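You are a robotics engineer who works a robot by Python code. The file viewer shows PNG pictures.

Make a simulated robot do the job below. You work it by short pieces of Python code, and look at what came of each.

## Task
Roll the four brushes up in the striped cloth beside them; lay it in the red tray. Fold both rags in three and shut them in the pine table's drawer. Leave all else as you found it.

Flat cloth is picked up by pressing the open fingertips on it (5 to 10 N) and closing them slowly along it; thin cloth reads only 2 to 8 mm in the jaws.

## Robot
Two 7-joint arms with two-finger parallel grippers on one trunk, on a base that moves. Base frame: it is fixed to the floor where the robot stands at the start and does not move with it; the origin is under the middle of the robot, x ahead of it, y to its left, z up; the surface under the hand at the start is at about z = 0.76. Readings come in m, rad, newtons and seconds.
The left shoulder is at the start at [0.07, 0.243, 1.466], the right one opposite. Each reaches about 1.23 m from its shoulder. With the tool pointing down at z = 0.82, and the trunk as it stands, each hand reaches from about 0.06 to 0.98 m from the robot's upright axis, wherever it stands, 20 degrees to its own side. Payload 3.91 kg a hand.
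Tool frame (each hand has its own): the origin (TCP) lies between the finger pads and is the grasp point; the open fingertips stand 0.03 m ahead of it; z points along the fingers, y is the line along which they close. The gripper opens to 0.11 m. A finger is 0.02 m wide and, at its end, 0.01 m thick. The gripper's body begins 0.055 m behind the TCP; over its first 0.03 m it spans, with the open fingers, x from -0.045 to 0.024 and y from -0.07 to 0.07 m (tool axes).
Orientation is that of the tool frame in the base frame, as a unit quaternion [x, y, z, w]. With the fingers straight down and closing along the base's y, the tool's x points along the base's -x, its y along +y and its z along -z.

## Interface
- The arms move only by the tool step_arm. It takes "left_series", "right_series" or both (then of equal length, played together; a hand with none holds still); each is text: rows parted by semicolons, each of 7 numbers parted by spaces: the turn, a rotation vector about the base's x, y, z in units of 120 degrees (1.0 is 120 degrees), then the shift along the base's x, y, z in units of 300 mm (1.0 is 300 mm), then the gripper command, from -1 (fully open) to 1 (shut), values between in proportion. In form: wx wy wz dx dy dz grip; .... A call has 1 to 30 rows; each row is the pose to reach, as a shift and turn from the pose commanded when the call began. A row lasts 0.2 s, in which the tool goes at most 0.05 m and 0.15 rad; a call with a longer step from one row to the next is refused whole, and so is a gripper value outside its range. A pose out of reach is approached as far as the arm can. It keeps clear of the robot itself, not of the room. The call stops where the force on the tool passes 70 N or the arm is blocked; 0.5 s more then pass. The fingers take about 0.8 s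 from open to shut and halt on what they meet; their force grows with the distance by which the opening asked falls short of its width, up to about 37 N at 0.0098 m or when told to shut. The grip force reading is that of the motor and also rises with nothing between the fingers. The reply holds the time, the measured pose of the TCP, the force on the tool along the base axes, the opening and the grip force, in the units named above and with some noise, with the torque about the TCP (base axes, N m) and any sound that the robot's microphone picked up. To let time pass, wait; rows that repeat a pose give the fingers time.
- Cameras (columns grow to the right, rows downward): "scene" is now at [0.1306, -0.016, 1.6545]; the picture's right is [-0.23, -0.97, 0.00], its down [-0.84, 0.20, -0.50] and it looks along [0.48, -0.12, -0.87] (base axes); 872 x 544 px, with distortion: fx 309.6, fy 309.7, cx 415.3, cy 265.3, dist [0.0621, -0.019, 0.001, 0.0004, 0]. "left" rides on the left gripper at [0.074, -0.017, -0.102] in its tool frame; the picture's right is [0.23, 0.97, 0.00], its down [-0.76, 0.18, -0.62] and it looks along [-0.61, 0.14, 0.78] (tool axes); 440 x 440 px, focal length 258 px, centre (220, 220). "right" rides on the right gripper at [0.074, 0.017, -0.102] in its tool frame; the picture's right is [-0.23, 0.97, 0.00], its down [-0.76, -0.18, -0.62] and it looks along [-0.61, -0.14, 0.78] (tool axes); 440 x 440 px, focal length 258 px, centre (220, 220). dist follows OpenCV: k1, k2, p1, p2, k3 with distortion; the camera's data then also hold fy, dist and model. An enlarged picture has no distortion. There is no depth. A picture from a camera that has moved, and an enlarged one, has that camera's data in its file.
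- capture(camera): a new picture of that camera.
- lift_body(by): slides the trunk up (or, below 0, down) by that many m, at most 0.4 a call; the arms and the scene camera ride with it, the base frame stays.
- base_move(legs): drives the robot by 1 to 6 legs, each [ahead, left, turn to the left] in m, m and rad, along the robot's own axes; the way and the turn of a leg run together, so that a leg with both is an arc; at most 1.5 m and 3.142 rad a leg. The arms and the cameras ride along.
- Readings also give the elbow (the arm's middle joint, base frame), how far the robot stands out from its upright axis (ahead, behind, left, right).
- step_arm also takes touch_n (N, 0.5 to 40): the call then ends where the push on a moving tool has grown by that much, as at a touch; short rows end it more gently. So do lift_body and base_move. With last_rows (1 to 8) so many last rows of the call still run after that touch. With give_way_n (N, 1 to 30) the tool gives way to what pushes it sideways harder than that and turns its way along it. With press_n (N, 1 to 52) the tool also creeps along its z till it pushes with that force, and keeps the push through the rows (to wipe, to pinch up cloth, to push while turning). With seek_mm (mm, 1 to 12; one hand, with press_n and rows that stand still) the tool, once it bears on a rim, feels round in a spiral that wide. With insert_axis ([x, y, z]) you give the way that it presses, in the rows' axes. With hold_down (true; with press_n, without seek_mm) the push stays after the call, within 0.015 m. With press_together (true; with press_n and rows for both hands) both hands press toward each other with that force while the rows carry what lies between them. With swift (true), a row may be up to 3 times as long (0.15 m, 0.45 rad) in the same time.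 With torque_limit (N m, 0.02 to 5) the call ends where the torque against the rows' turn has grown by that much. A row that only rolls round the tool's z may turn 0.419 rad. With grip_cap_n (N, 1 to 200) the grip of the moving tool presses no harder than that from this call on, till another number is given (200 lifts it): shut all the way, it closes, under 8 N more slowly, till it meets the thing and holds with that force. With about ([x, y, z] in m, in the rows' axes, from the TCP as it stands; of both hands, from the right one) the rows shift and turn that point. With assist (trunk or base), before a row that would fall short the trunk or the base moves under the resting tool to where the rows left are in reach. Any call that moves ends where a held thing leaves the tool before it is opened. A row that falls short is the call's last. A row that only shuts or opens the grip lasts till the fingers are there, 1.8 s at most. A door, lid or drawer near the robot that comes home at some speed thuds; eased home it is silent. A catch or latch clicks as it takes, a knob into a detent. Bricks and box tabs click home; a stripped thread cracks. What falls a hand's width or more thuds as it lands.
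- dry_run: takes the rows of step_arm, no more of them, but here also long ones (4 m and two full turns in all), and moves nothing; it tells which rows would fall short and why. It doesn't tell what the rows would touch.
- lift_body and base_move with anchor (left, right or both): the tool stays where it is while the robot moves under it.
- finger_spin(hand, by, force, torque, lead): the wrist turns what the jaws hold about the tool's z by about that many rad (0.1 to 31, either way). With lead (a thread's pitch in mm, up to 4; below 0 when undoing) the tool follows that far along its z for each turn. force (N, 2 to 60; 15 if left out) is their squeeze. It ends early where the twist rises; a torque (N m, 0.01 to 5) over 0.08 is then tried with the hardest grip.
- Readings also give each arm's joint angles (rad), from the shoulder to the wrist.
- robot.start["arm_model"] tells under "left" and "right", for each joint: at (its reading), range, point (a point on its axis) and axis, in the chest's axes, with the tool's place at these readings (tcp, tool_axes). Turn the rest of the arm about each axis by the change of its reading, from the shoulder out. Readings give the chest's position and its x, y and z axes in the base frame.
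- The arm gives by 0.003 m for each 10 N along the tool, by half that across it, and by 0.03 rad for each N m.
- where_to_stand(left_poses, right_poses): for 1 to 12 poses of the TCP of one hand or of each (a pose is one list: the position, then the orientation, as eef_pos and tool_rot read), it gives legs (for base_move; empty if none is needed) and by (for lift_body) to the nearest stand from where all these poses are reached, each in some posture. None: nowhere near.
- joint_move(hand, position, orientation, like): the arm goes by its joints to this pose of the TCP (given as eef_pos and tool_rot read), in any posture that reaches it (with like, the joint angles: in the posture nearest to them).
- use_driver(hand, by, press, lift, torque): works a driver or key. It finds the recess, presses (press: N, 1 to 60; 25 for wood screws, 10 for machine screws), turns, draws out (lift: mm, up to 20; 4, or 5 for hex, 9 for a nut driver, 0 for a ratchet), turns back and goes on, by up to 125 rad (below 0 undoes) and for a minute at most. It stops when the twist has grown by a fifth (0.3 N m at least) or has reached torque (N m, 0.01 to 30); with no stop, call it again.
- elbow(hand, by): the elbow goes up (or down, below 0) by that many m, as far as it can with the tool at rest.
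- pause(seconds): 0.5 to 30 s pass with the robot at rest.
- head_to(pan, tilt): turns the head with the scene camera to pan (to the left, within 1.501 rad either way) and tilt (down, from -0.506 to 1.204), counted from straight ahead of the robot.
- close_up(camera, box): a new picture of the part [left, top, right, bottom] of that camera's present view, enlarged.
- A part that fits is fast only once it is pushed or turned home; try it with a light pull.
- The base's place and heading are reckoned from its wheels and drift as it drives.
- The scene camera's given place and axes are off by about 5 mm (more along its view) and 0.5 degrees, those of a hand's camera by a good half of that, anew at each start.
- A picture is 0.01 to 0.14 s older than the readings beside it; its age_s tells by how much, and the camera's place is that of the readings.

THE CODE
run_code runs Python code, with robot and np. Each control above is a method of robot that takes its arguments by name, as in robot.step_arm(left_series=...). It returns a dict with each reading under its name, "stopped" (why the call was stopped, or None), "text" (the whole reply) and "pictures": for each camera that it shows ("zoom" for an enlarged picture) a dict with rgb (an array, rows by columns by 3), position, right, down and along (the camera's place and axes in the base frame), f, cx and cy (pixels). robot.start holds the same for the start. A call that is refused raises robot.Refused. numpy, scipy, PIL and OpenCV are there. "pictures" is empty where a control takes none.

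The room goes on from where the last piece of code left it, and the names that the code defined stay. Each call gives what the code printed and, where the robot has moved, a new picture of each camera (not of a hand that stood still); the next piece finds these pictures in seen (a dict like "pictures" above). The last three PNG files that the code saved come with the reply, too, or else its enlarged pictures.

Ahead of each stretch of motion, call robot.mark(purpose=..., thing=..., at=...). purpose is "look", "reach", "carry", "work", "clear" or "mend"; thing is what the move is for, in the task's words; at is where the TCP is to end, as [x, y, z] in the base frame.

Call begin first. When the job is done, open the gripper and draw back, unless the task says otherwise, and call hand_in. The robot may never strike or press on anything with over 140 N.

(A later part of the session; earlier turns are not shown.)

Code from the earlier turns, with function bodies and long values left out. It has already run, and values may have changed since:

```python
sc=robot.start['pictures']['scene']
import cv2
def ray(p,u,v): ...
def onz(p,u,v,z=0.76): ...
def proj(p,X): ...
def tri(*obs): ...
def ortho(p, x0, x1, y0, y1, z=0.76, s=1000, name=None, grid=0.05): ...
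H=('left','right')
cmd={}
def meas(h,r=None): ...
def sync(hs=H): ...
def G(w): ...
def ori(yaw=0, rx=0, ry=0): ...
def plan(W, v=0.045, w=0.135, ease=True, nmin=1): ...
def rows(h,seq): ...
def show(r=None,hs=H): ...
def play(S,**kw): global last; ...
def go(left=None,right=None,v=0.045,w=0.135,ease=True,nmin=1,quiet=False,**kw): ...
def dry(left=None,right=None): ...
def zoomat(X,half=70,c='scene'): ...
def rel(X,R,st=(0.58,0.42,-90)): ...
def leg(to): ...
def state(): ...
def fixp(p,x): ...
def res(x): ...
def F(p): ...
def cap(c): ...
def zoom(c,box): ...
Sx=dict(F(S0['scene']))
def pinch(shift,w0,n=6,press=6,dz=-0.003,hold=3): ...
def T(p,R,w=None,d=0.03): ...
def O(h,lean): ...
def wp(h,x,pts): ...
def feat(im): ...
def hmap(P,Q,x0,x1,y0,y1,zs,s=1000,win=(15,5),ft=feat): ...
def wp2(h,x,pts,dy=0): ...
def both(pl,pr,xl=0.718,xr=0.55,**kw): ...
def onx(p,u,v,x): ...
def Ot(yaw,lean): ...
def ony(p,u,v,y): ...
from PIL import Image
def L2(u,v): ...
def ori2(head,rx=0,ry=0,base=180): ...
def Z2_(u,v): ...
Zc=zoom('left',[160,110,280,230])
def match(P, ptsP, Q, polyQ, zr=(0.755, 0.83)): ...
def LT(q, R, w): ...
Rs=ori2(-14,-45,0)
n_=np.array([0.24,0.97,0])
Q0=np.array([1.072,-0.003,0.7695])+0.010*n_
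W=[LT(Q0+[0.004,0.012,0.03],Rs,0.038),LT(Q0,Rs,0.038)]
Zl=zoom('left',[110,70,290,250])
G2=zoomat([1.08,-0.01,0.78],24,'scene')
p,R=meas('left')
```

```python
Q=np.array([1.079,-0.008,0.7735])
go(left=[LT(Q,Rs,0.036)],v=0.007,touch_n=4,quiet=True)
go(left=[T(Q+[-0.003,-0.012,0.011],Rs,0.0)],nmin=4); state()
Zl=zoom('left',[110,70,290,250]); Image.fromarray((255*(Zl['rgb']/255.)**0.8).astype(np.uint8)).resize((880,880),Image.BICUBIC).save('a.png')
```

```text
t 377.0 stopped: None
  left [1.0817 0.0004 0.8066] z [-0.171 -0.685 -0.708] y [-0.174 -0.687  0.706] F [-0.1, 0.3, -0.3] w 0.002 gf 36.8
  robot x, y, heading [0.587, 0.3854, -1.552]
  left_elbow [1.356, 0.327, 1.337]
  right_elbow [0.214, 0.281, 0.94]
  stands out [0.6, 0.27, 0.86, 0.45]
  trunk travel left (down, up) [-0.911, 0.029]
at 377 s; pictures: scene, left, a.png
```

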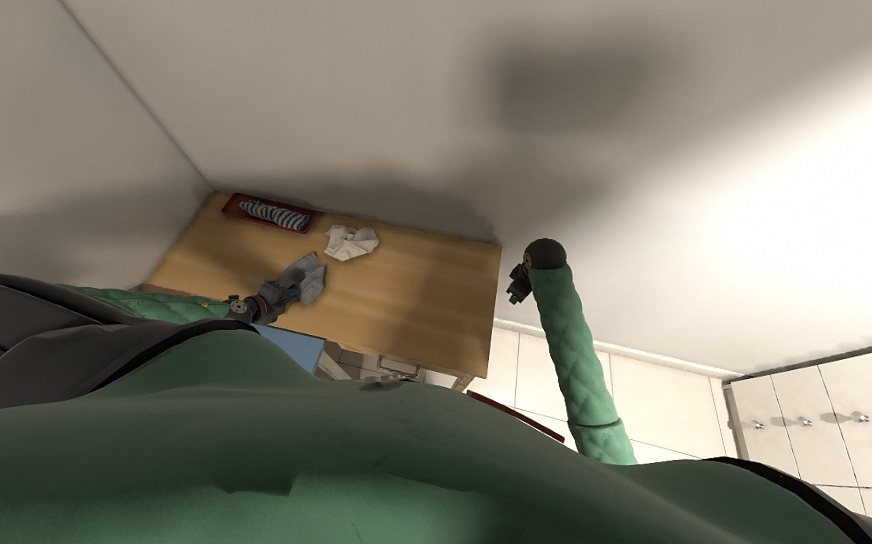

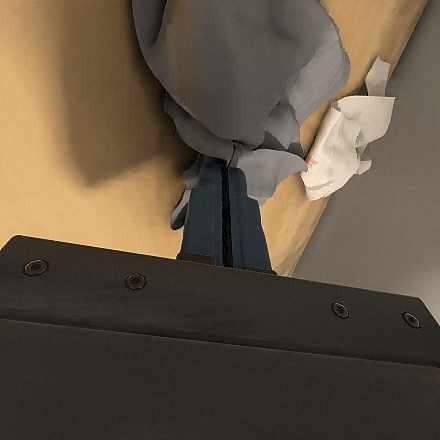

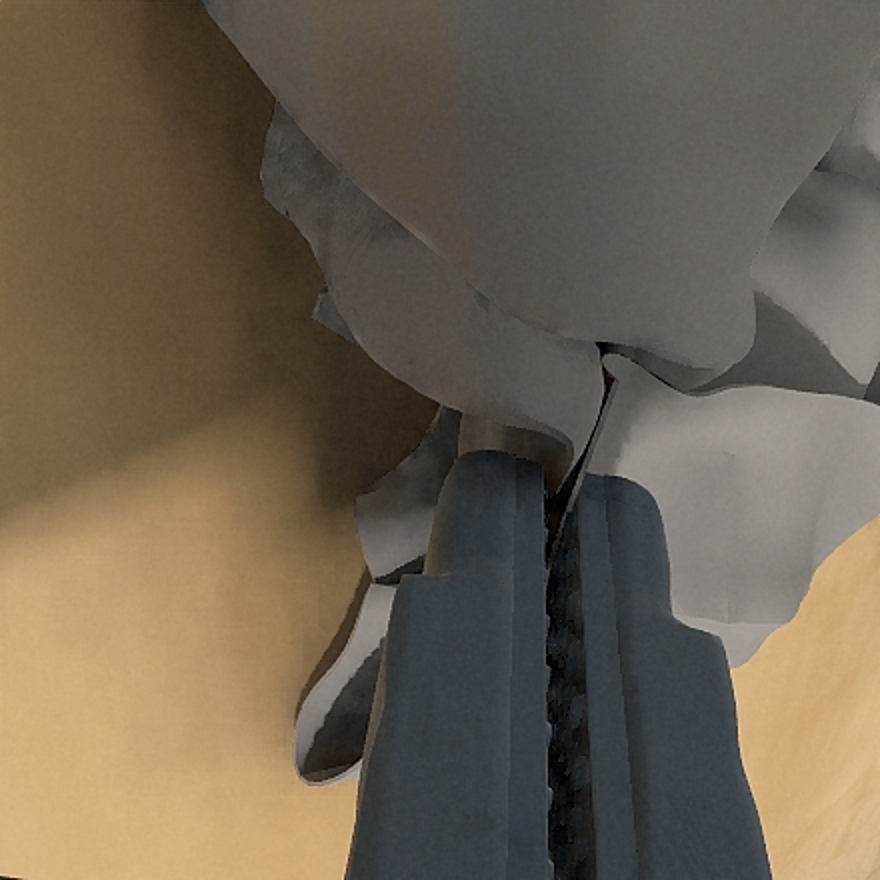

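```python
def draw(p,pts,name):
    im=np.ascontiguousarray(p['rgb'].copy())
    for X in pts:
        u,v=proj(p,X)[0]
        if np.dot(np.array(X)-p['position'],p['along'])>0.05 and 0<=u<im.shape[1] and 0<=v<im.shape[0]: cv2.circle(im,(int(u),int(v)),2,(255,0,0),-1)
    Image.fromarray(im).save(name)
ring=[[0.66+0.28*np.cos(t),0.64-0.035+0.28*np.sin(t),z] for t in np.linspace(0,6.28,40) for z in (0.0,)]
draw(sc,ring,'a.png'); draw(Sx,ring,'b.png')
print(Sx['along'],sc['along'])
print(robot.start['text'][:1500])
```

```text
[ 0.4173 -0.2646 -0.8694] [ 0.4833 -0.1164 -0.8677]
time_s: 0.0
left_eef_pos: [0.8934, 0.1976, 0.9142]
left_tool_rot: [0.0, 1.0, 0.0, -0.001]
left_contact_force: [0.0, 0.0, 0.0]
left_torque: [0.0, 0.0, 0.0]
left_grip_width: 0.11
left_grasp_force: 0.1
left_joint angles: [0.639, 0.243, -0.475, 1.244, 0.464, -1.733, 0.356]
left_elbow: [0.412, 0.355, 1.061]
right_eef_pos: [0.6465, -0.2971, 0.856]
right_tool_rot: [0.001, 1.0, 0.0, 0.0]
right_contact_force: [0.0, 0.0, 0.0]
right_torque: [0.0, 0.0, 0.0]
right_grip_width: 0.11
right_grasp_force: 0.1
right_joint angles: [0.084, 0.124, -0.003, 1.803, 0.129, -1.874, 0.035]
right_elbow: [0.151, -0.309, 0.9341]
trunk travel left (down, up): [-0.911, 0.029]
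robot x, y, heading: [-0.0016, 0.0002, -0.0]
stands out: [0.95, 0.27, 0.45, 0.37]
chest position: [0.0122, -0.0001, 1.4649]
chest axes: [[1.0, 0.0, -0.0083], [0.0, 1.0, 0.0001], [0.0083, -0.0001, 1.0]]
head pan, tilt: [-0.232, 1.042]
at 377 s; pictures: a.png, b.png
```

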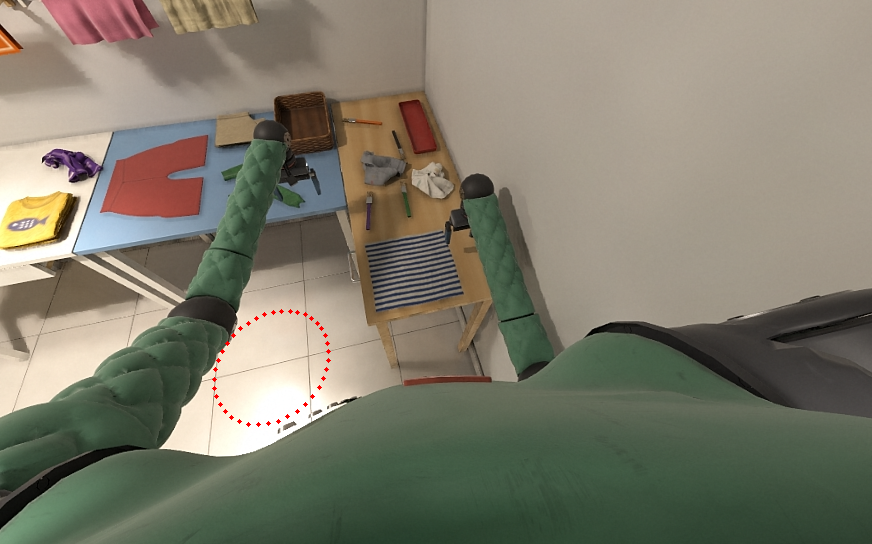

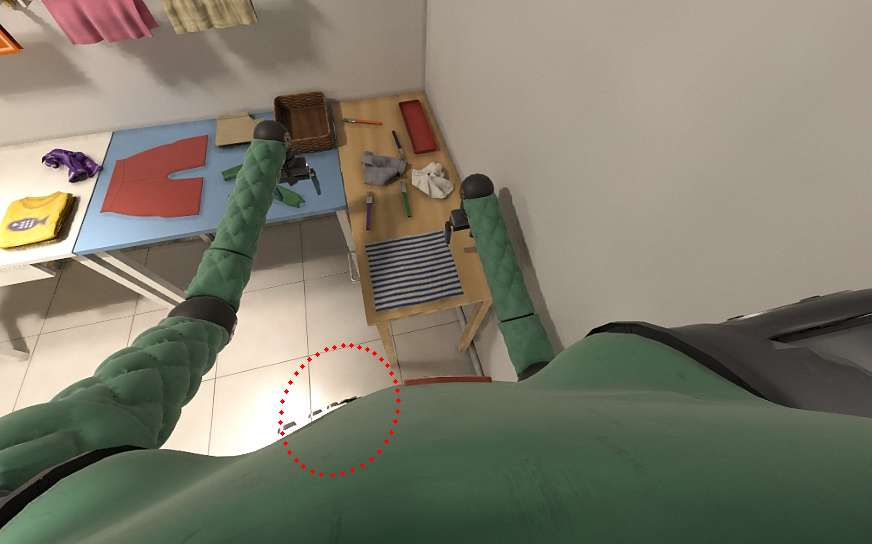

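```python
RL=ori2(0,0,0)
robot.mark(purpose='carry',thing='grey rag',at=[0.82,-0.04,1.19])
W=[T([1.075,-0.025,0.86],ori2(-12,-28,0),0.0),T([1.06,-0.04,1.0],ori2(-6,-10,0),0.0),T([1.0,-0.04,1.14],RL,0.0),T([0.82,-0.04,1.16],RL,0.0)]
dry(left=W)
go(left=W,v=0.04); state()
Zs=zoomat([0.82,-0.04,1.0],150,'scene'); Image.fromarray((255*(Zs['rgb']/255.)**0.8).astype(np.uint8)).save('a.png')
```

```text
16 rows: left hand would fall short: row 13, 14, 15, 16 (row 13: joint 4 at its end (1 is at the shoulder); short by 0.039 m and 0.0 rad; the last pose is in reach with the trunk moved by -0.25 m; with assist the robot looks for a place from which the rows are in reach)
t 379.9 stopped: None
  left [ 0.966  -0.0414  1.1788] z [-0.008 -0.002 -1.   ] y [-0.006 -1.     0.002] F [0.8, -0.1, 0.0] w 0.002 gf 36.7
  robot x, y, heading [0.587, 0.3854, -1.552]
  left_elbow [1.365, 0.264, 1.402]
  right_elbow [0.214, 0.282, 0.94]
  stands out [0.6, 0.27, 0.87, 0.45]
  trunk travel left (down, up) [-0.911, 0.029]
 ! left hand out of reach, approached as far as the arm can: row 12 (row 12: joint 4 at its end (1 is at the shoulder); short by 0.007 m and 0.0 rad)
at 380 s; pictures: scene, left, a.png
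```

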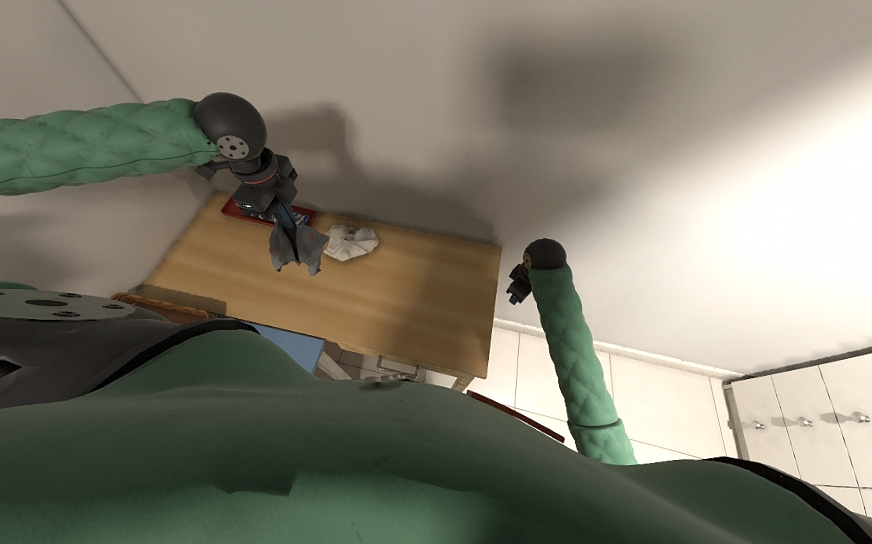

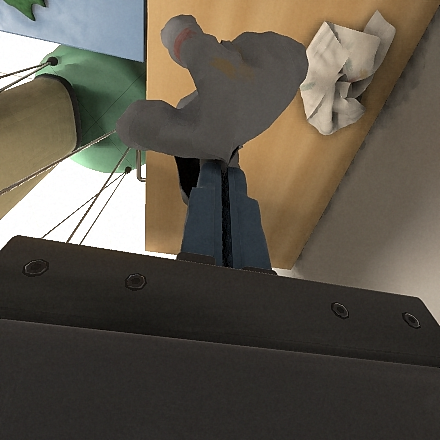

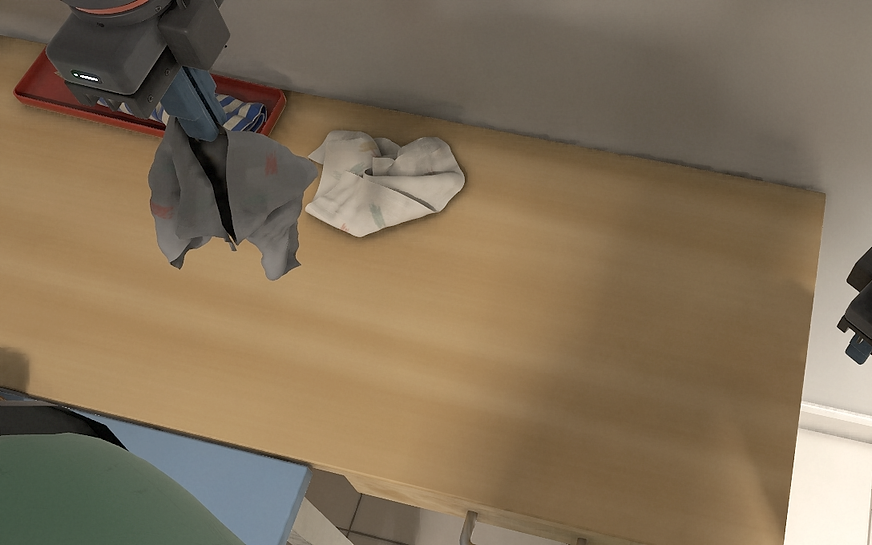

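```python
robot.mark(purpose='carry',thing='grey rag',at=[0.80,-0.04,1.13])
last=robot.base_move(legs=[leg((0.60,0.62,-1.552))],anchor='left'); sync(); cmd['left'][2]=0.0
show(); state()
W=[T([0.80,-0.04,1.10],RL,0.0)]
dry(left=W)
```

```text
t 385.3 stopped: None
  left [ 0.9647 -0.0469  1.1786] z [-0.006 -0.002 -1.   ] y [-0.004 -1.     0.002] F [0.9, -0.2, 0.1] w 0.002 gf 36.9
  right [0.443  0.07   0.8671] z [ 0.004  0.007 -1.   ] y [0.5   0.866 0.008] F [0.1, 0.0, 0.1] w 0.0293 gf 0.0
  robot x, y, heading [0.5973, 0.6092, -1.553]
  left_elbow [1.29, 0.324, 1.262]
  right_elbow [0.226, 0.512, 0.94]
  stands out [0.73, 0.27, 0.79, 0.45]
  trunk travel left (down, up) [-0.91, 0.03]
5 rows: every row is in reach
at 385 s; pictures: scene, right, left
```

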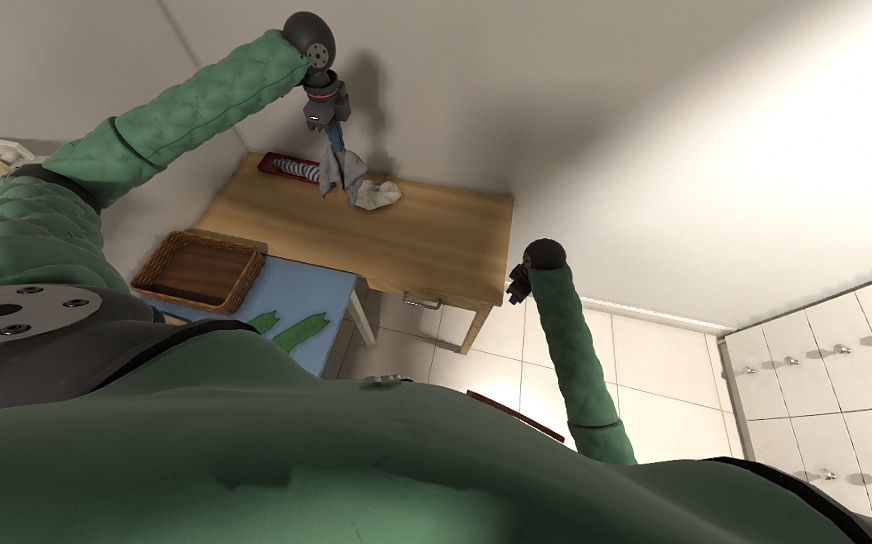

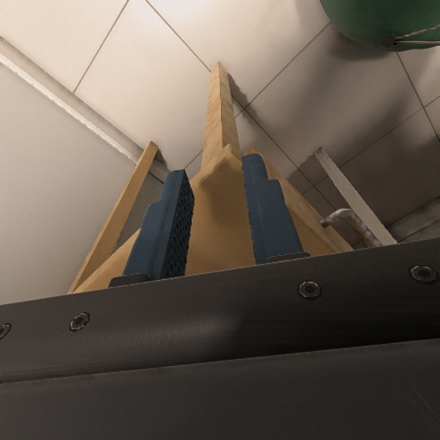

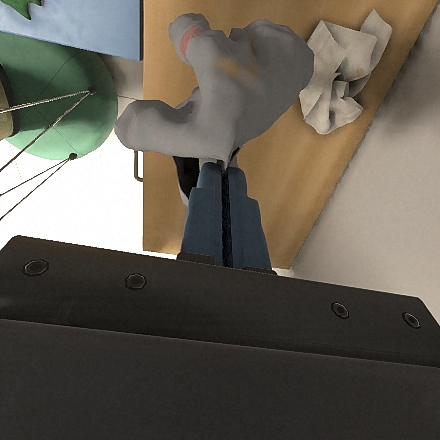

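```python
H1=zoomat([0.965,-0.047,1.05],62,'scene'); Image.fromarray((255*(H1['rgb']/255.)**0.8).astype(np.uint8)).save('a.png')
D1=zoomat([0.70,0.07,0.70],90,'scene'); Image.fromarray((255*(D1['rgb']/255.)**0.8).astype(np.uint8)).save('b.png')
HS0=Zs
for h in ('left','right'):
    print(h,[ (j['range']) for j in robot.start['arm_model'][h]['joints']] if 'joints' in robot.start['arm_model'][h] else robot.start['arm_model'][h].keys())
print(last['left_joint angles'],last['right_joint angles'])
```

```text
left dict_keys(['at', 'range', 'point', 'axis', 'slides', 'tcp', 'tool_axes'])
right dict_keys(['at', 'range', 'point', 'axis', 'slides', 'tcp', 'tool_axes'])
[0.766, 1.012, -0.759, 2.047, 1.251, -1.813, -0.766] [-0.016, 0.269, -0.36, 2.009, 0.265, -1.885, -0.569]
at 387 s; pictures: a.png, b.png
```

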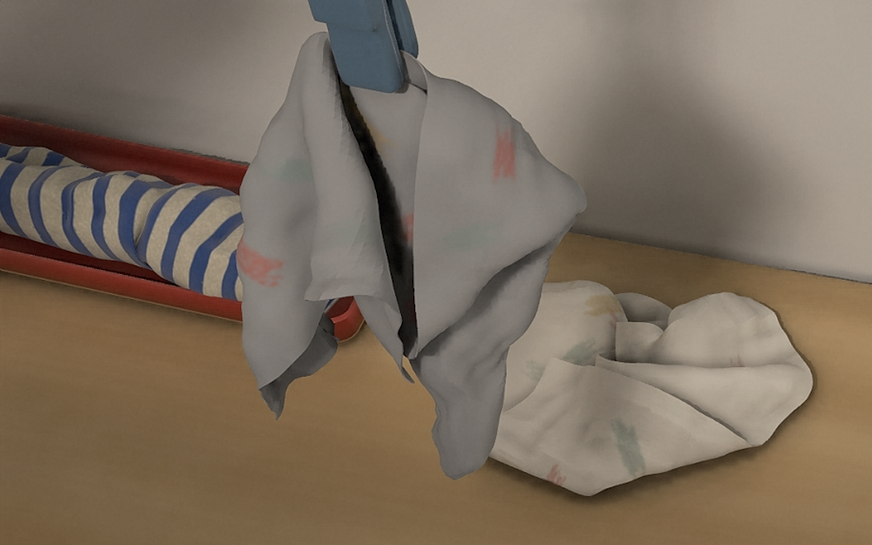

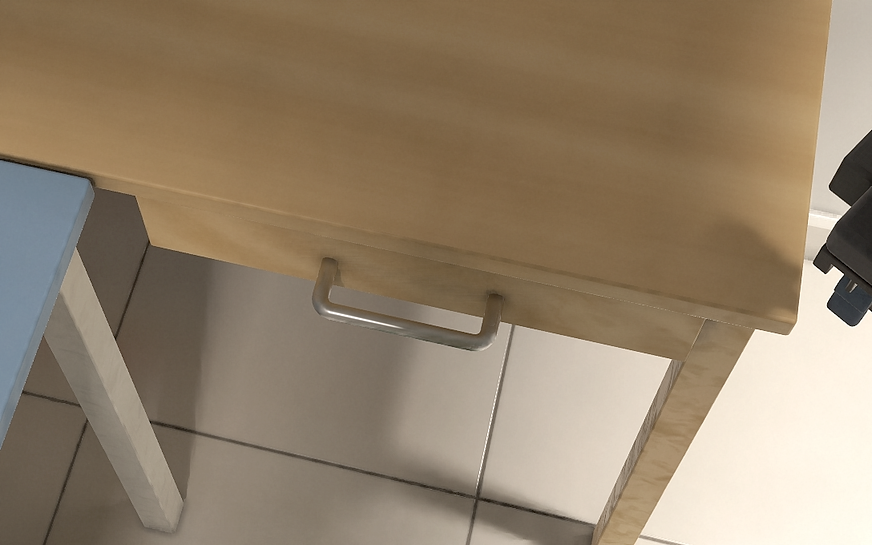

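```python
HSa=dict(HS0); HSa['position']=np.array(HS0['position'])+[-0.0013,-0.0055,0]
print('i',tri((HSa,180,268),(H1,278,418)))
print('ii',tri((HSa,236,250),(H1,412,382)))
print('iii lobe',tri((HSa,274,279),(H1,452,478)))
print('side point',tri((HSa,317,172),(H1,586,205)))
print('E12 bottom',tri((HSa,236,238),(H1,413,357)))
for z in (0.92,0.94,0.96,0.98,1.0): print(z,onz(HSa,300,265,z),proj(H1,onz(HSa,300,265,z)))
Image.fromarray(np.array(Image.fromarray((255*(HS0['rgb']/255.)**0.7).astype(np.uint8)).crop((130,90,340,300)).resize((840,840),Image.BICUBIC))).save('a.png')
Image.fromarray((255*(zoom('left',[100,0,340,240])['rgb']/255.)**0.7).astype(np.uint8)).resize((880,880),Image.BICUBIC).save('b.png')
for h in H: print(h,robot.start['arm_model'][h]['range'])
```

```text
i (array([1.0144, 0.0104, 1.0159]), [0.0011819735605646776, 0.0011819735605647994])
ii (array([ 0.9662, -0.0092,  1.0314]), [0.0016473467344761679, 0.0016473467344765233])
iii lobe (array([ 0.9691, -0.0267,  0.952 ]), [0.0015986570245268895, 0.001598657024526931])
side point (array([ 0.9092, -0.0677,  1.0808]), [0.0011524214797642394, 0.0011524214797643323])
E12 bottom (array([ 0.9678, -0.0169,  1.0368]), [0.0018002148344806446, 0.0018002148344804596])
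0.92 [ 0.9661 -0.0594  0.92  ] [[502.3252 473.0803]]
0.94 [ 0.9566 -0.0507  0.94  ] [[508.2546 462.1971]]
0.96 [ 0.9472 -0.0419  0.96  ] [[514.4817 450.7675]]
0.98 [ 0.9377 -0.0331  0.98  ] [[521.0296 438.7491]]
1.0 [ 0.9282 -0.0243  1.    ] [[527.9237 426.0954]]
left [[-1.15192, 2.96706], [-0.40143, 2.56563], [-2.56563, 2.56563], [0.03491, 2.51327], [-2.86234, 2.86234], [-2.00713, 2.00713], [-3.00197, 3.00197]]
right [[-1.15192, 2.96706], [-0.40143, 2.56563], [-2.56563, 2.56563], [0.03491, 2.51327], [-2.86234, 2.86234], [-2.00713, 2.00713], [-3.00197, 3.00197]]
at 387 s; pictures: a.png, b.png
```

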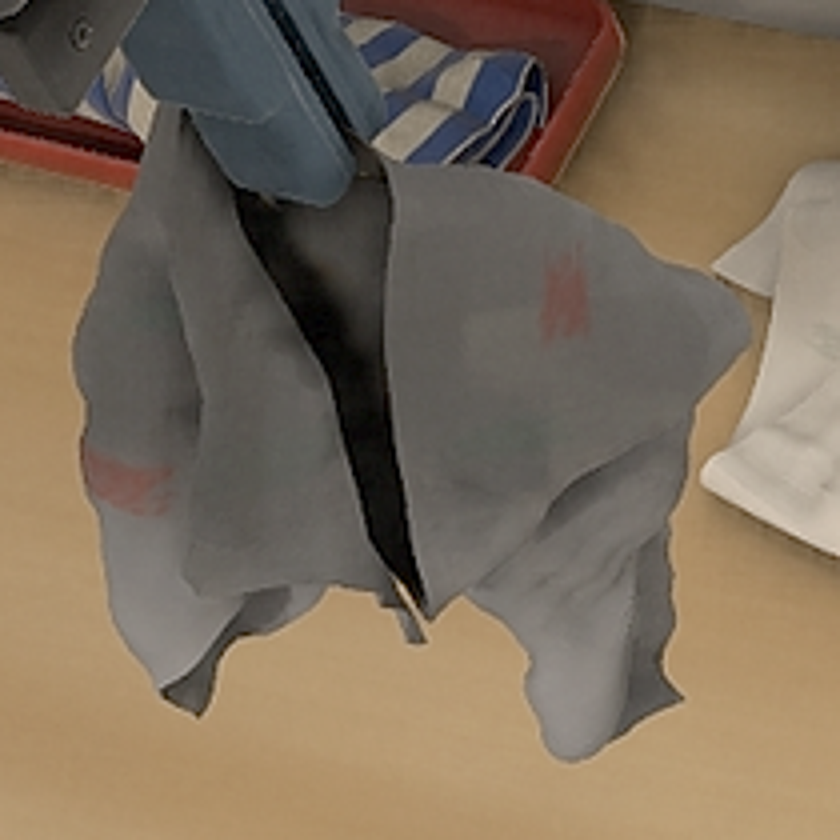

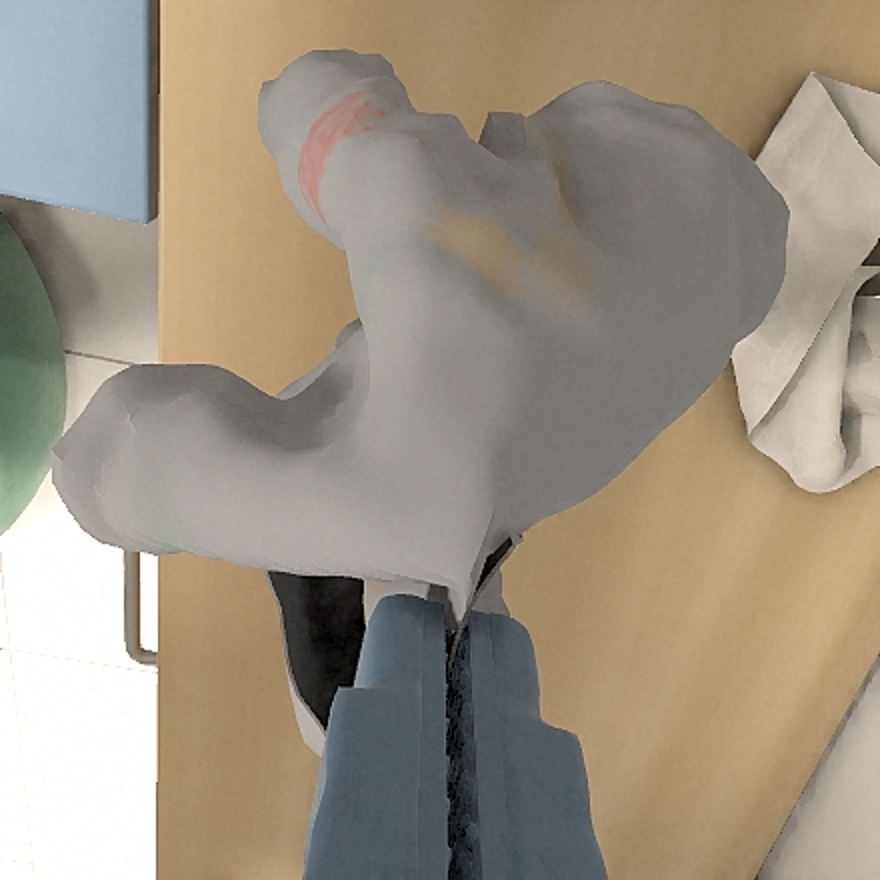

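```python
RRh=ori(0,0,-95)
WL=[T([0.82,-0.04,1.19],RL,0.0)]
WR=[([0.52,0.02,0.95],ori(-15,0,-45),0.05),T([0.69,-0.05,0.975],RRh,0.06)]
robot.mark(purpose='reach',thing='grey rag: a hanging corner',at=list(WR[-1][0]))
dry(left=WL,right=WR)
```

```text
14 rows: every row is in reach
at 387 s; pictures: scene
```

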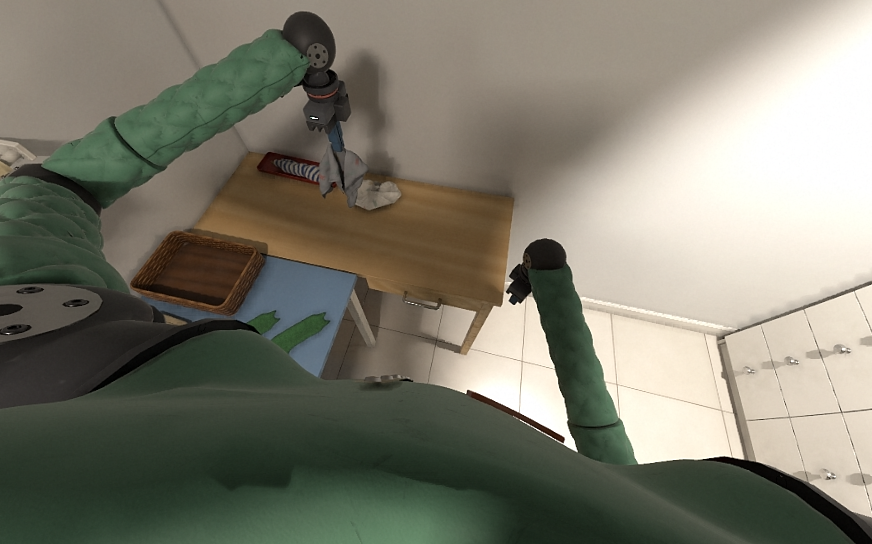

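```python
go(left=WL,right=WR); state(); print(last['right_joint angles'])
H2=zoomat([0.80,-0.045,1.07],70,'scene'); Image.fromarray((255*(H2['rgb']/255.)**0.8).astype(np.uint8)).save('a.png')
HR=cap('right'); Image.fromarray((255*(HR['rgb']/255.)**0.7).astype(np.uint8)).resize((880,880),Image.BICUBIC).save('b.png')
```

```text
t 391.2 stopped: None
  left [ 0.8186 -0.039   1.2201] z [ 0.  0. -1.] y [-0.004 -1.     0.   ] F [0.2, -0.7, 0.1] w 0.002 gf 37.1
  right [ 0.6589 -0.0497  0.9725] z [0.996 0.001 0.086] y [-0.001  1.    -0.001] F [-0.2, -0.1, 0.2] w 0.0592 gf 0.0
  robot x, y, heading [0.5973, 0.6091, -1.553]
  left_elbow [1.24, 0.215, 1.312]
  right_elbow [0.422, 0.455, 0.934]
  stands out [0.72, 0.27, 0.73, 0.31]
  trunk travel left (down, up) [-0.91, 0.03]
[0.093, -0.115, -0.068, 1.6, 1.539, -1.482, -1.457]
at 392 s; pictures: scene, right, left, a.png, b.png
```

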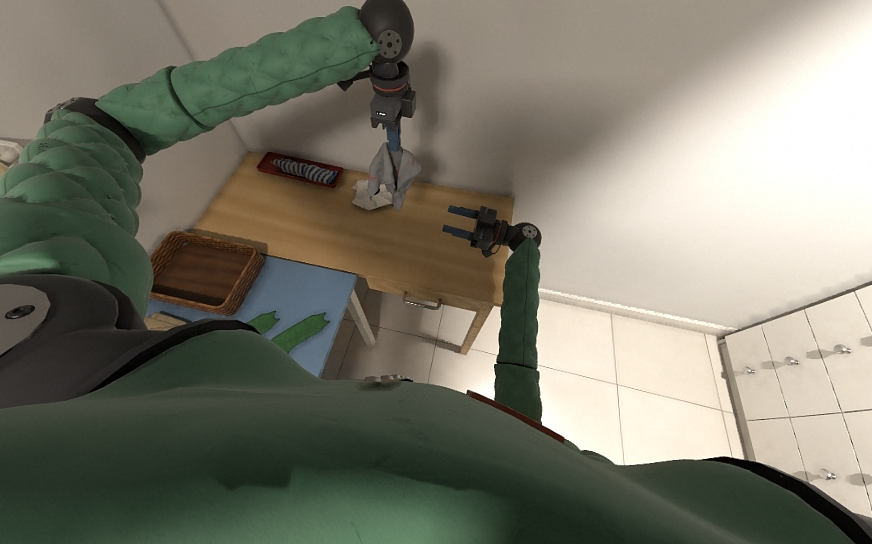

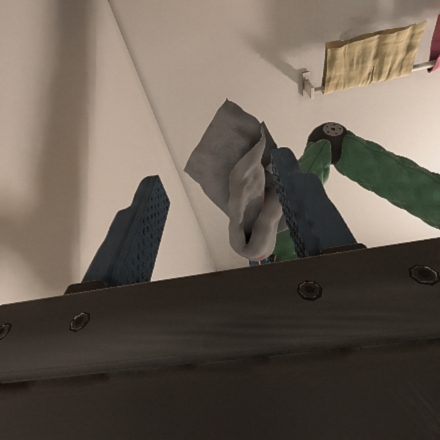

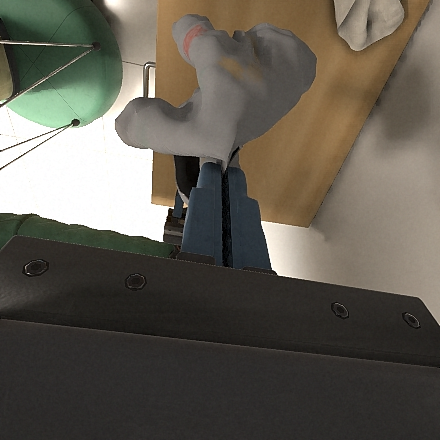

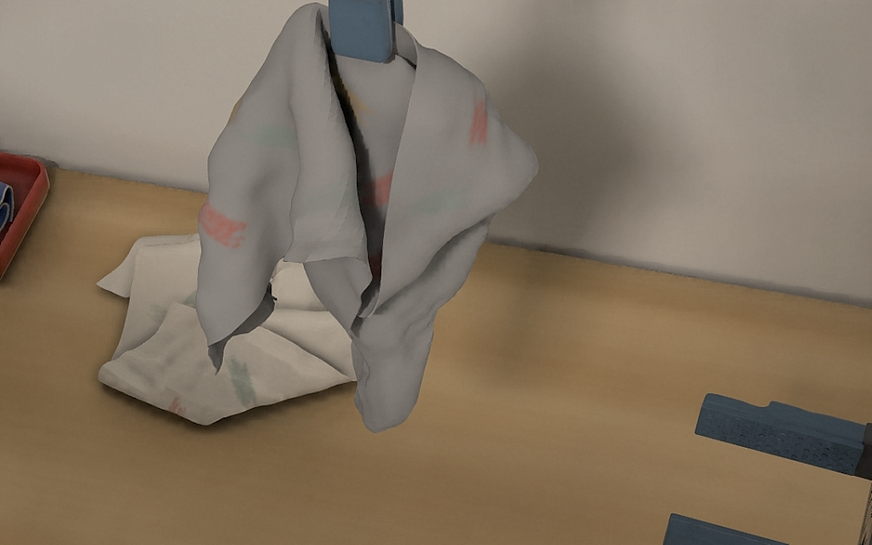

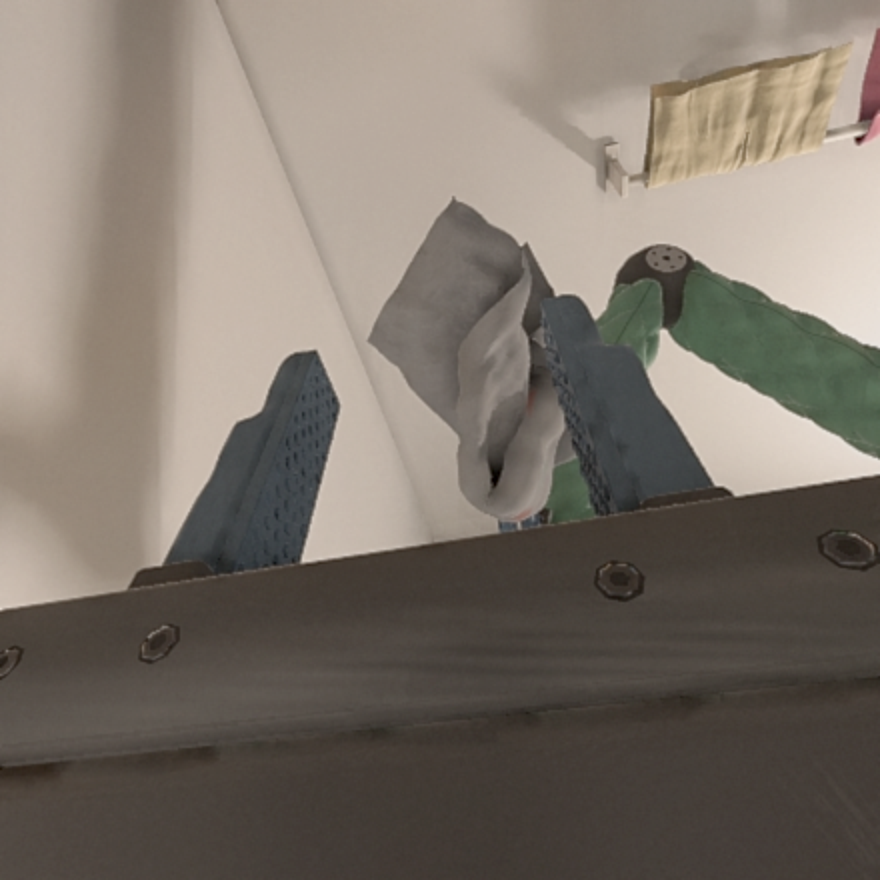

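```python
HRz=zoom('right',[160,85,330,255]); 
Image.fromarray((255*(HRz['rgb']/255.)**0.7).astype(np.uint8)).resize((880,880),Image.BICUBIC).save('a.png')
pl=meas('left')[0]
def shifted(p,frm): q=dict(p); q['position']=np.array(p['position'])+pl-np.array(frm); return q
HSb=shifted(HS0,[0.966,-0.0414,1.1788]); H1b=shifted(H1,[0.9647,-0.0469,1.1786])
print('corner', tri((HSb,130+683/4,90+698/4),(HR,453/2,197/2)))
print('lobe bottom', tri((HSb,130+570/4,90+762/4),(HR,453/2,197/2)))
print('lobe bottom b', tri((HSb,130+570/4,90+762/4),(HR,525/2,243/2)), tri((H2,375,432),(HR,525/2,243/2)), tri((H2,375,432),(HR,453/2,197/2)))
print('other', tri((HSb,130+683/4,90+698/4),(HR,369/2,341/2)))
print('side', tri((H2,538,165),(HR,515/2,520/2)))
```

```text
corner (array([ 0.8138, -0.0434,  0.9734]), [0.003263421823128457, 0.0032634218231284225])
lobe bottom (array([ 0.8313, -0.0331,  0.9748]), [0.008243613420930019, 0.008243613420930024])
lobe bottom b (array([ 0.8168, -0.0113,  1.0032]), [0.001292463073859707, 0.0012924630738597213]) (array([ 0.82  , -0.0099,  1.0042]), [0.00019740191012795866, 0.00019740191012803255]) (array([ 0.8285, -0.0377,  0.9745]), [0.0037489076310465745, 0.0037489076310465385])
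other (array([ 0.7887, -0.0634,  1.0079]), [0.03185473482992127, 0.031854734829921336])
side (array([ 0.7573, -0.0404,  1.1439]), [0.0006821512130616477, 0.0006821512130616753])
at 392 s; pictures: a.png
```

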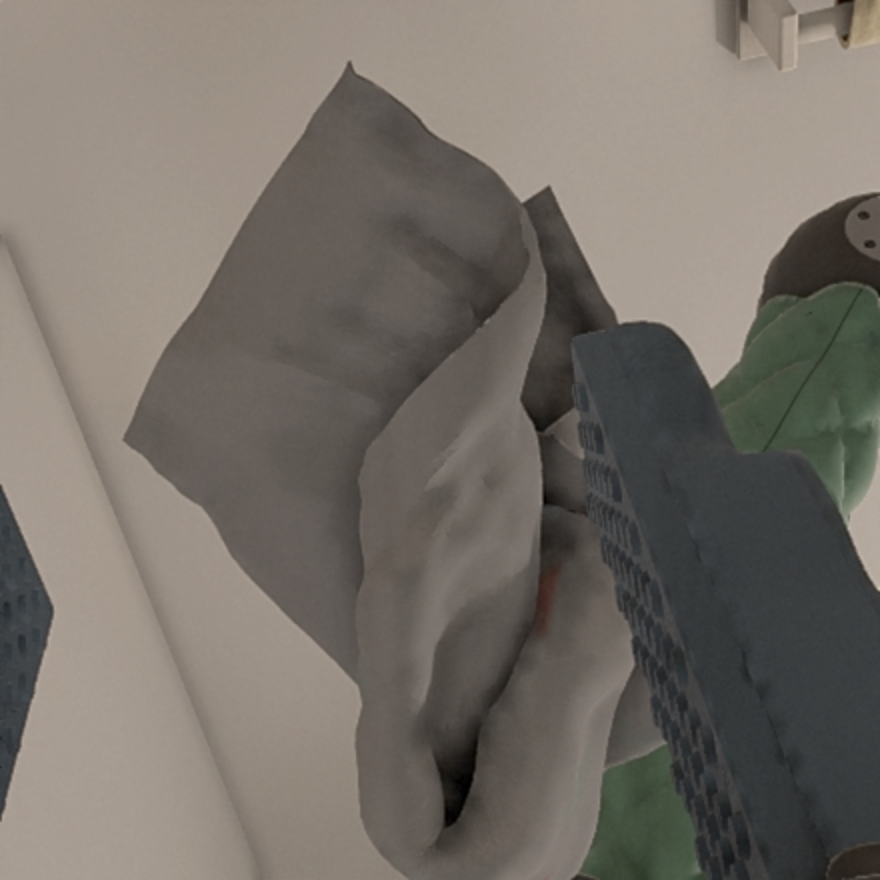

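```python
polyE=[(130+u/4,90+v/4) for u,v in [(683,698),(668,662),(676,615),(670,560),(668,520),(690,470),(696,405)]]
print('E24'); _=match(HRz,np.array([(350,62),(310,130),(250,215),(200,300),(165,350),(125,438)])/2,HSb,polyE,zr=(0.93,1.15))
polyB=[(130+u/4,90+v/4) for u,v in [(683,698),(650,716),(615,742),(590,758),(570,762),(548,748)]]
print('E12'); _=match(HRz,np.array([(350,62),(385,85),(430,133),(480,165),(522,205),(545,280)])/2,HSb,polyB,zr=(0.93,1.15))
print(proj(H2,[[0.814,-0.043,0.973]]),proj(H1b,[[0.814,-0.043,0.973]]))
print(tri((HSb,130+570/4,90+762/4),(H2,375,432),(H1b,452,478),(HRz,530/2,235/2)))
```

```text
E24
(np.float64(175.0), np.float64(31.0)) [ 0.8147 -0.0391  0.9714] 8.9
(np.float64(155.0), np.float64(65.0)) [ 0.8146 -0.0487  0.9813] 0.3
(np.float64(125.0), np.float64(107.5)) [ 0.8174 -0.0639  0.9954] 0.3
(np.float64(100.0), np.float64(150.0)) [ 0.8179 -0.0784  1.0104] 0.4
(np.float64(82.5), np.float64(175.0)) [ 0.8172 -0.0885  1.0191] 0.3
(np.float64(62.5), np.float64(219.0)) [ 0.8099 -0.1013  1.0332] 13.2
E12
(np.float64(175.0), np.float64(31.0)) [ 0.8203 -0.0392  0.9732] 0.1
(np.float64(192.5), np.float64(42.5)) [ 0.8193 -0.0337  0.9783] 0.3
(np.float64(215.0), np.float64(66.5)) [ 0.8162 -0.0272  0.9876] 0.4
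(np.float64(240.0), np.float64(82.5)) [ 0.8162 -0.0189  0.9957] 0.2
(np.float64(261.0), np.float64(102.5)) [ 0.8156 -0.0121  1.005 ] 0.0
(np.float64(272.5), np.float64(140.0)) [ 0.806  -0.0103  1.0164] 0.1
[[412.5465 424.5368]] [[504.0818 473.2064]]
(array([ 0.8165, -0.0092,  1.0093]), [0.002657374660825687, 0.003273391448647854, 0.0015296674679682008, 0.00309557627309225])
at 392 s; pictures: none, as the robot has not moved
```

```python
RL2=ori2(50,0,0); RRg=ori2(-40,0,-120,base=0)
d_=RRg.apply([0,0,1]); print(d_,RRg.apply([1,0,0]))
tipR=np.array([0.823,-0.0445,0.996])
WL=[T([0.82,-0.04,1.19],RL2,0.0)]
WR=[T(tipR-0.05*d_,RRg,0.045)]
robot.mark(purpose='reach',thing='grey rag: a hanging corner',at=list(T(tipR,RRg)[0]))
dry(left=WL,right=WR)
go(left=WL,right=WR,w=0.11); state(); print(last['right_joint angles'])
H2=zoomat([0.81,-0.04,1.03],50,'scene'); Image.fromarray((255*(H2['rgb']/255.)**0.8).astype(np.uint8)).save('a.png')
HRz=zoom('right',[130,70,330,270]); Image.fromarray((255*(HRz['rgb']/255.)**0.7).astype(np.uint8)).resize((880,880),Image.BICUBIC).save('b.png')
```

```text
[ 0.6634 -0.5567  0.5   ] [ 0.383  -0.3214 -0.866 ]
8 rows: every row is in reach
t 397.1 stopped: None
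  left [ 0.8195 -0.0388  1.2201] z [-0.001  0.002 -1.   ] y [ 0.765 -0.644 -0.002] F [0.6, -0.3, 0.0] w 0.002 gf 36.6
  right [0.7684 0.0001 0.9559] z [ 0.664 -0.558  0.497] y [0.643 0.766 0.001] F [-0.2, -0.1, 0.1] w 0.0462 gf 0.1
  robot x, y, heading [0.5973, 0.6091, -1.553]
  left_elbow [1.236, 0.215, 1.302]
  right_elbow [0.428, 0.561, 0.928]
  stands out [0.72, 0.27, 0.73, 0.31]
  trunk travel left (down, up) [-0.91, 0.03]
[-0.101, -0.106, -0.414, 1.569, 2.407, -0.717, -2.435]
at 398 s; pictures: scene, right, left, a.png, b.png
```

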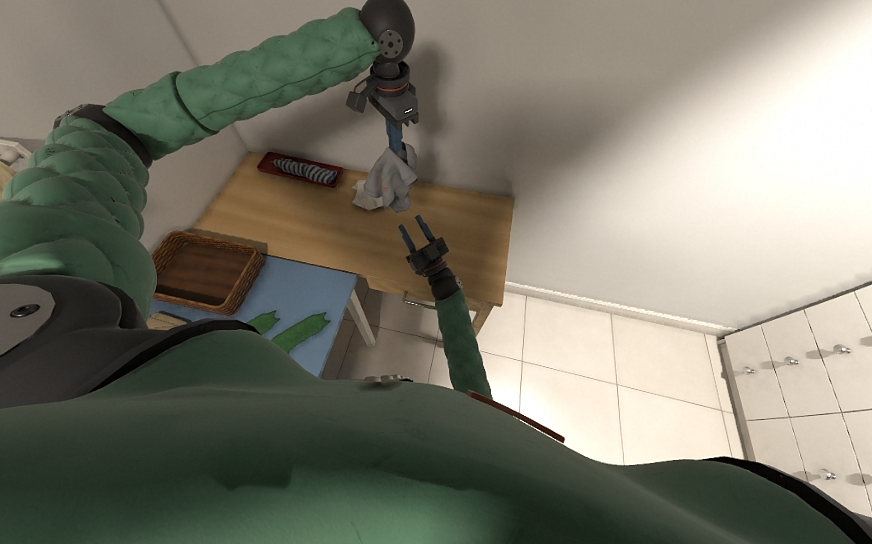

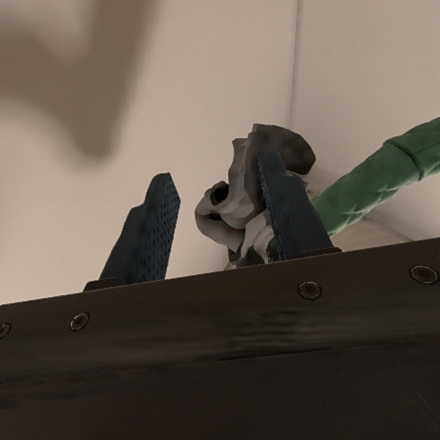

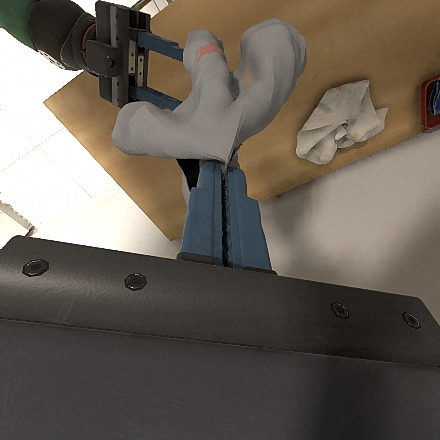

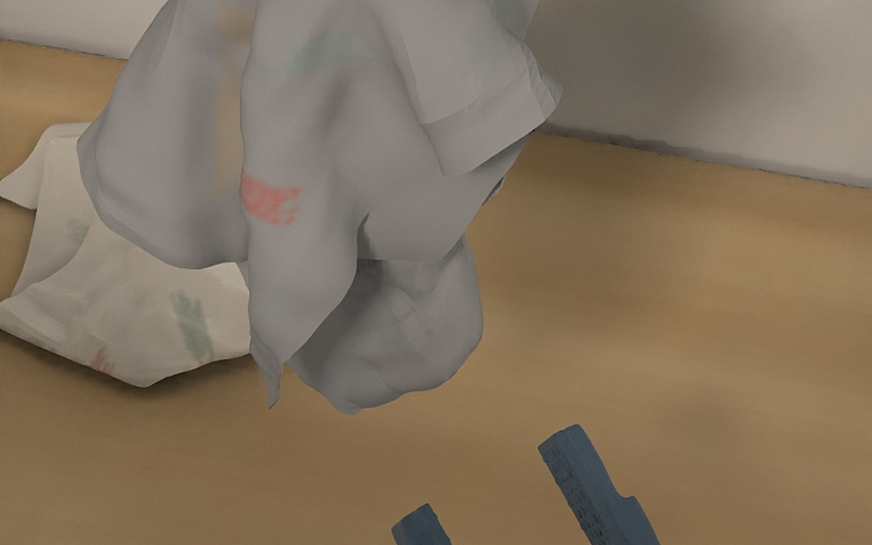

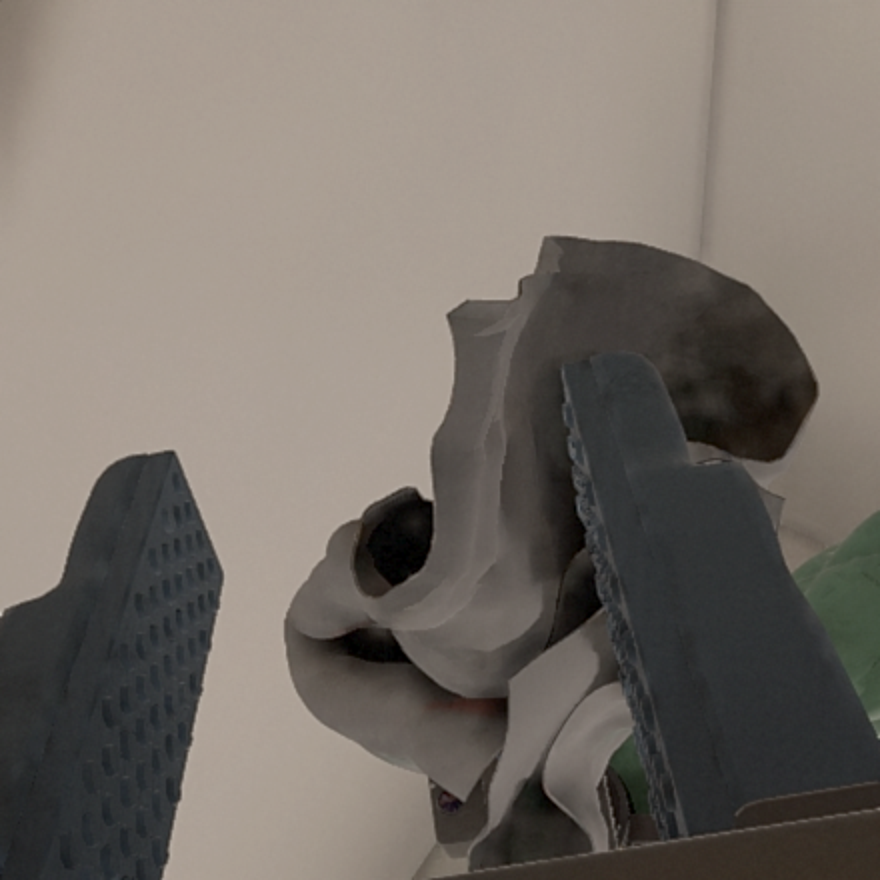

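```python
def intool(h,X):
    p,R=meas(h); return R.inv().apply(np.array(X)-p).round(4)
X,e=tri((H2,353,414),(HRz,447/2,315/2)); print(X,e,intool('right',X))
o=match(HRz,np.array([(455,370),(447,420),(433,455),(433,520),(425,570),(375,597)])/2,H2,[(353,414),(365,408),(400,395),(432,390),(455,374),(481,342),(482,290)],zr=(0.95,1.1))
for X,_ in o: print(intool('right',X))
print('E24')
o=match(HRz,np.array([(465,301),(500,301),(519,297),(520,280),(545,238)])/2,H2,[(353,414),(338,411),(322,394),(300,378),(288,362)],zr=(0.95,1.1))
for X,_ in o: print(intool('right',X))
```

```text
[ 0.8269 -0.026   0.9792] [0.008837004139231969, 0.00883700413923196] [0.0104 0.0176 0.065 ]
(np.float64(227.5), np.float64(185.0)) [ 0.8151 -0.0276  0.9869] 0.2
(np.float64(223.5), np.float64(210.0)) [ 0.8092 -0.0262  0.9917] 0.4
(np.float64(216.5), np.float64(227.5)) [ 0.8048 -0.0269  0.9962] 0.2
(np.float64(216.5), np.float64(260.0)) [ 0.7988 -0.0252  1.0067] 0.3
(np.float64(212.5), np.float64(285.0)) [ 0.7936 -0.0256  1.0169] 0.3
(np.float64(187.5), np.float64(298.5)) [ 0.7892 -0.0376  1.0328] 17.8
[-0.0003  0.0088  0.0619]
[-0.0071  0.0061  0.0596]
[-0.0125  0.0027  0.0593]
[-0.0244  0.0002  0.0595]
[-0.0351 -0.0034  0.0614]
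[-0.0468 -0.0154  0.073 ]
E24
(np.float64(232.5), np.float64(150.5)) [ 0.8225 -0.0293  0.98  ] 44.9
(np.float64(250.0), np.float64(150.5)) [ 0.8256 -0.0252  0.9815] 30.9
(np.float64(259.5), np.float64(148.5)) [ 0.8276 -0.0231  0.9818] 22.3
(np.float64(260.0), np.float64(140.0)) [ 0.8292 -0.0237  0.98  ] 18.3
(np.float64(272.5), np.float64(119.0)) [ 0.8347 -0.0223  0.9761] 0.2
[0.0091 0.0123 0.0643]
[0.0077 0.0175 0.0649]
[0.0075 0.0203 0.0652]
[0.0099 0.0209 0.0657]
[0.0149 0.0255 0.0665]
at 398 s; pictures: none, as the robot has not moved
```

```python
H2=zoomat([0.81,-0.04,1.0],36,'scene'); Image.fromarray((255*(H2['rgb']/255.)**0.8).astype(np.uint8)).save('a.png')
HRz=zoom('right',[130,70,330,270]); Image.fromarray((255*(HRz['rgb']/255.)**0.6).astype(np.uint8)).resize((880,880),Image.BICUBIC).save('b.png')
p,R=meas('right'); w=last['right_grip_width']
print(proj(H2,[p+R.apply([s,t*w/2,0.03]) for s in (-0.01,0.01) for t in (-1,1)]))
print(2*proj(HRz,[p+R.apply([s,t*w/2,0.03]) for s in (-0.01,0.01) for t in (-1,1)]))
```

```text
[[601.1858 400.0856]
 [433.4829 491.6308]
 [576.6583 419.5941]
 [412.2787 509.4171]]
[[250.353  580.8438]
 [577.8066 517.2926]
 [203.5717 457.0273]
 [557.0383 382.2129]]
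at 398 s; pictures: a.png, b.png
```

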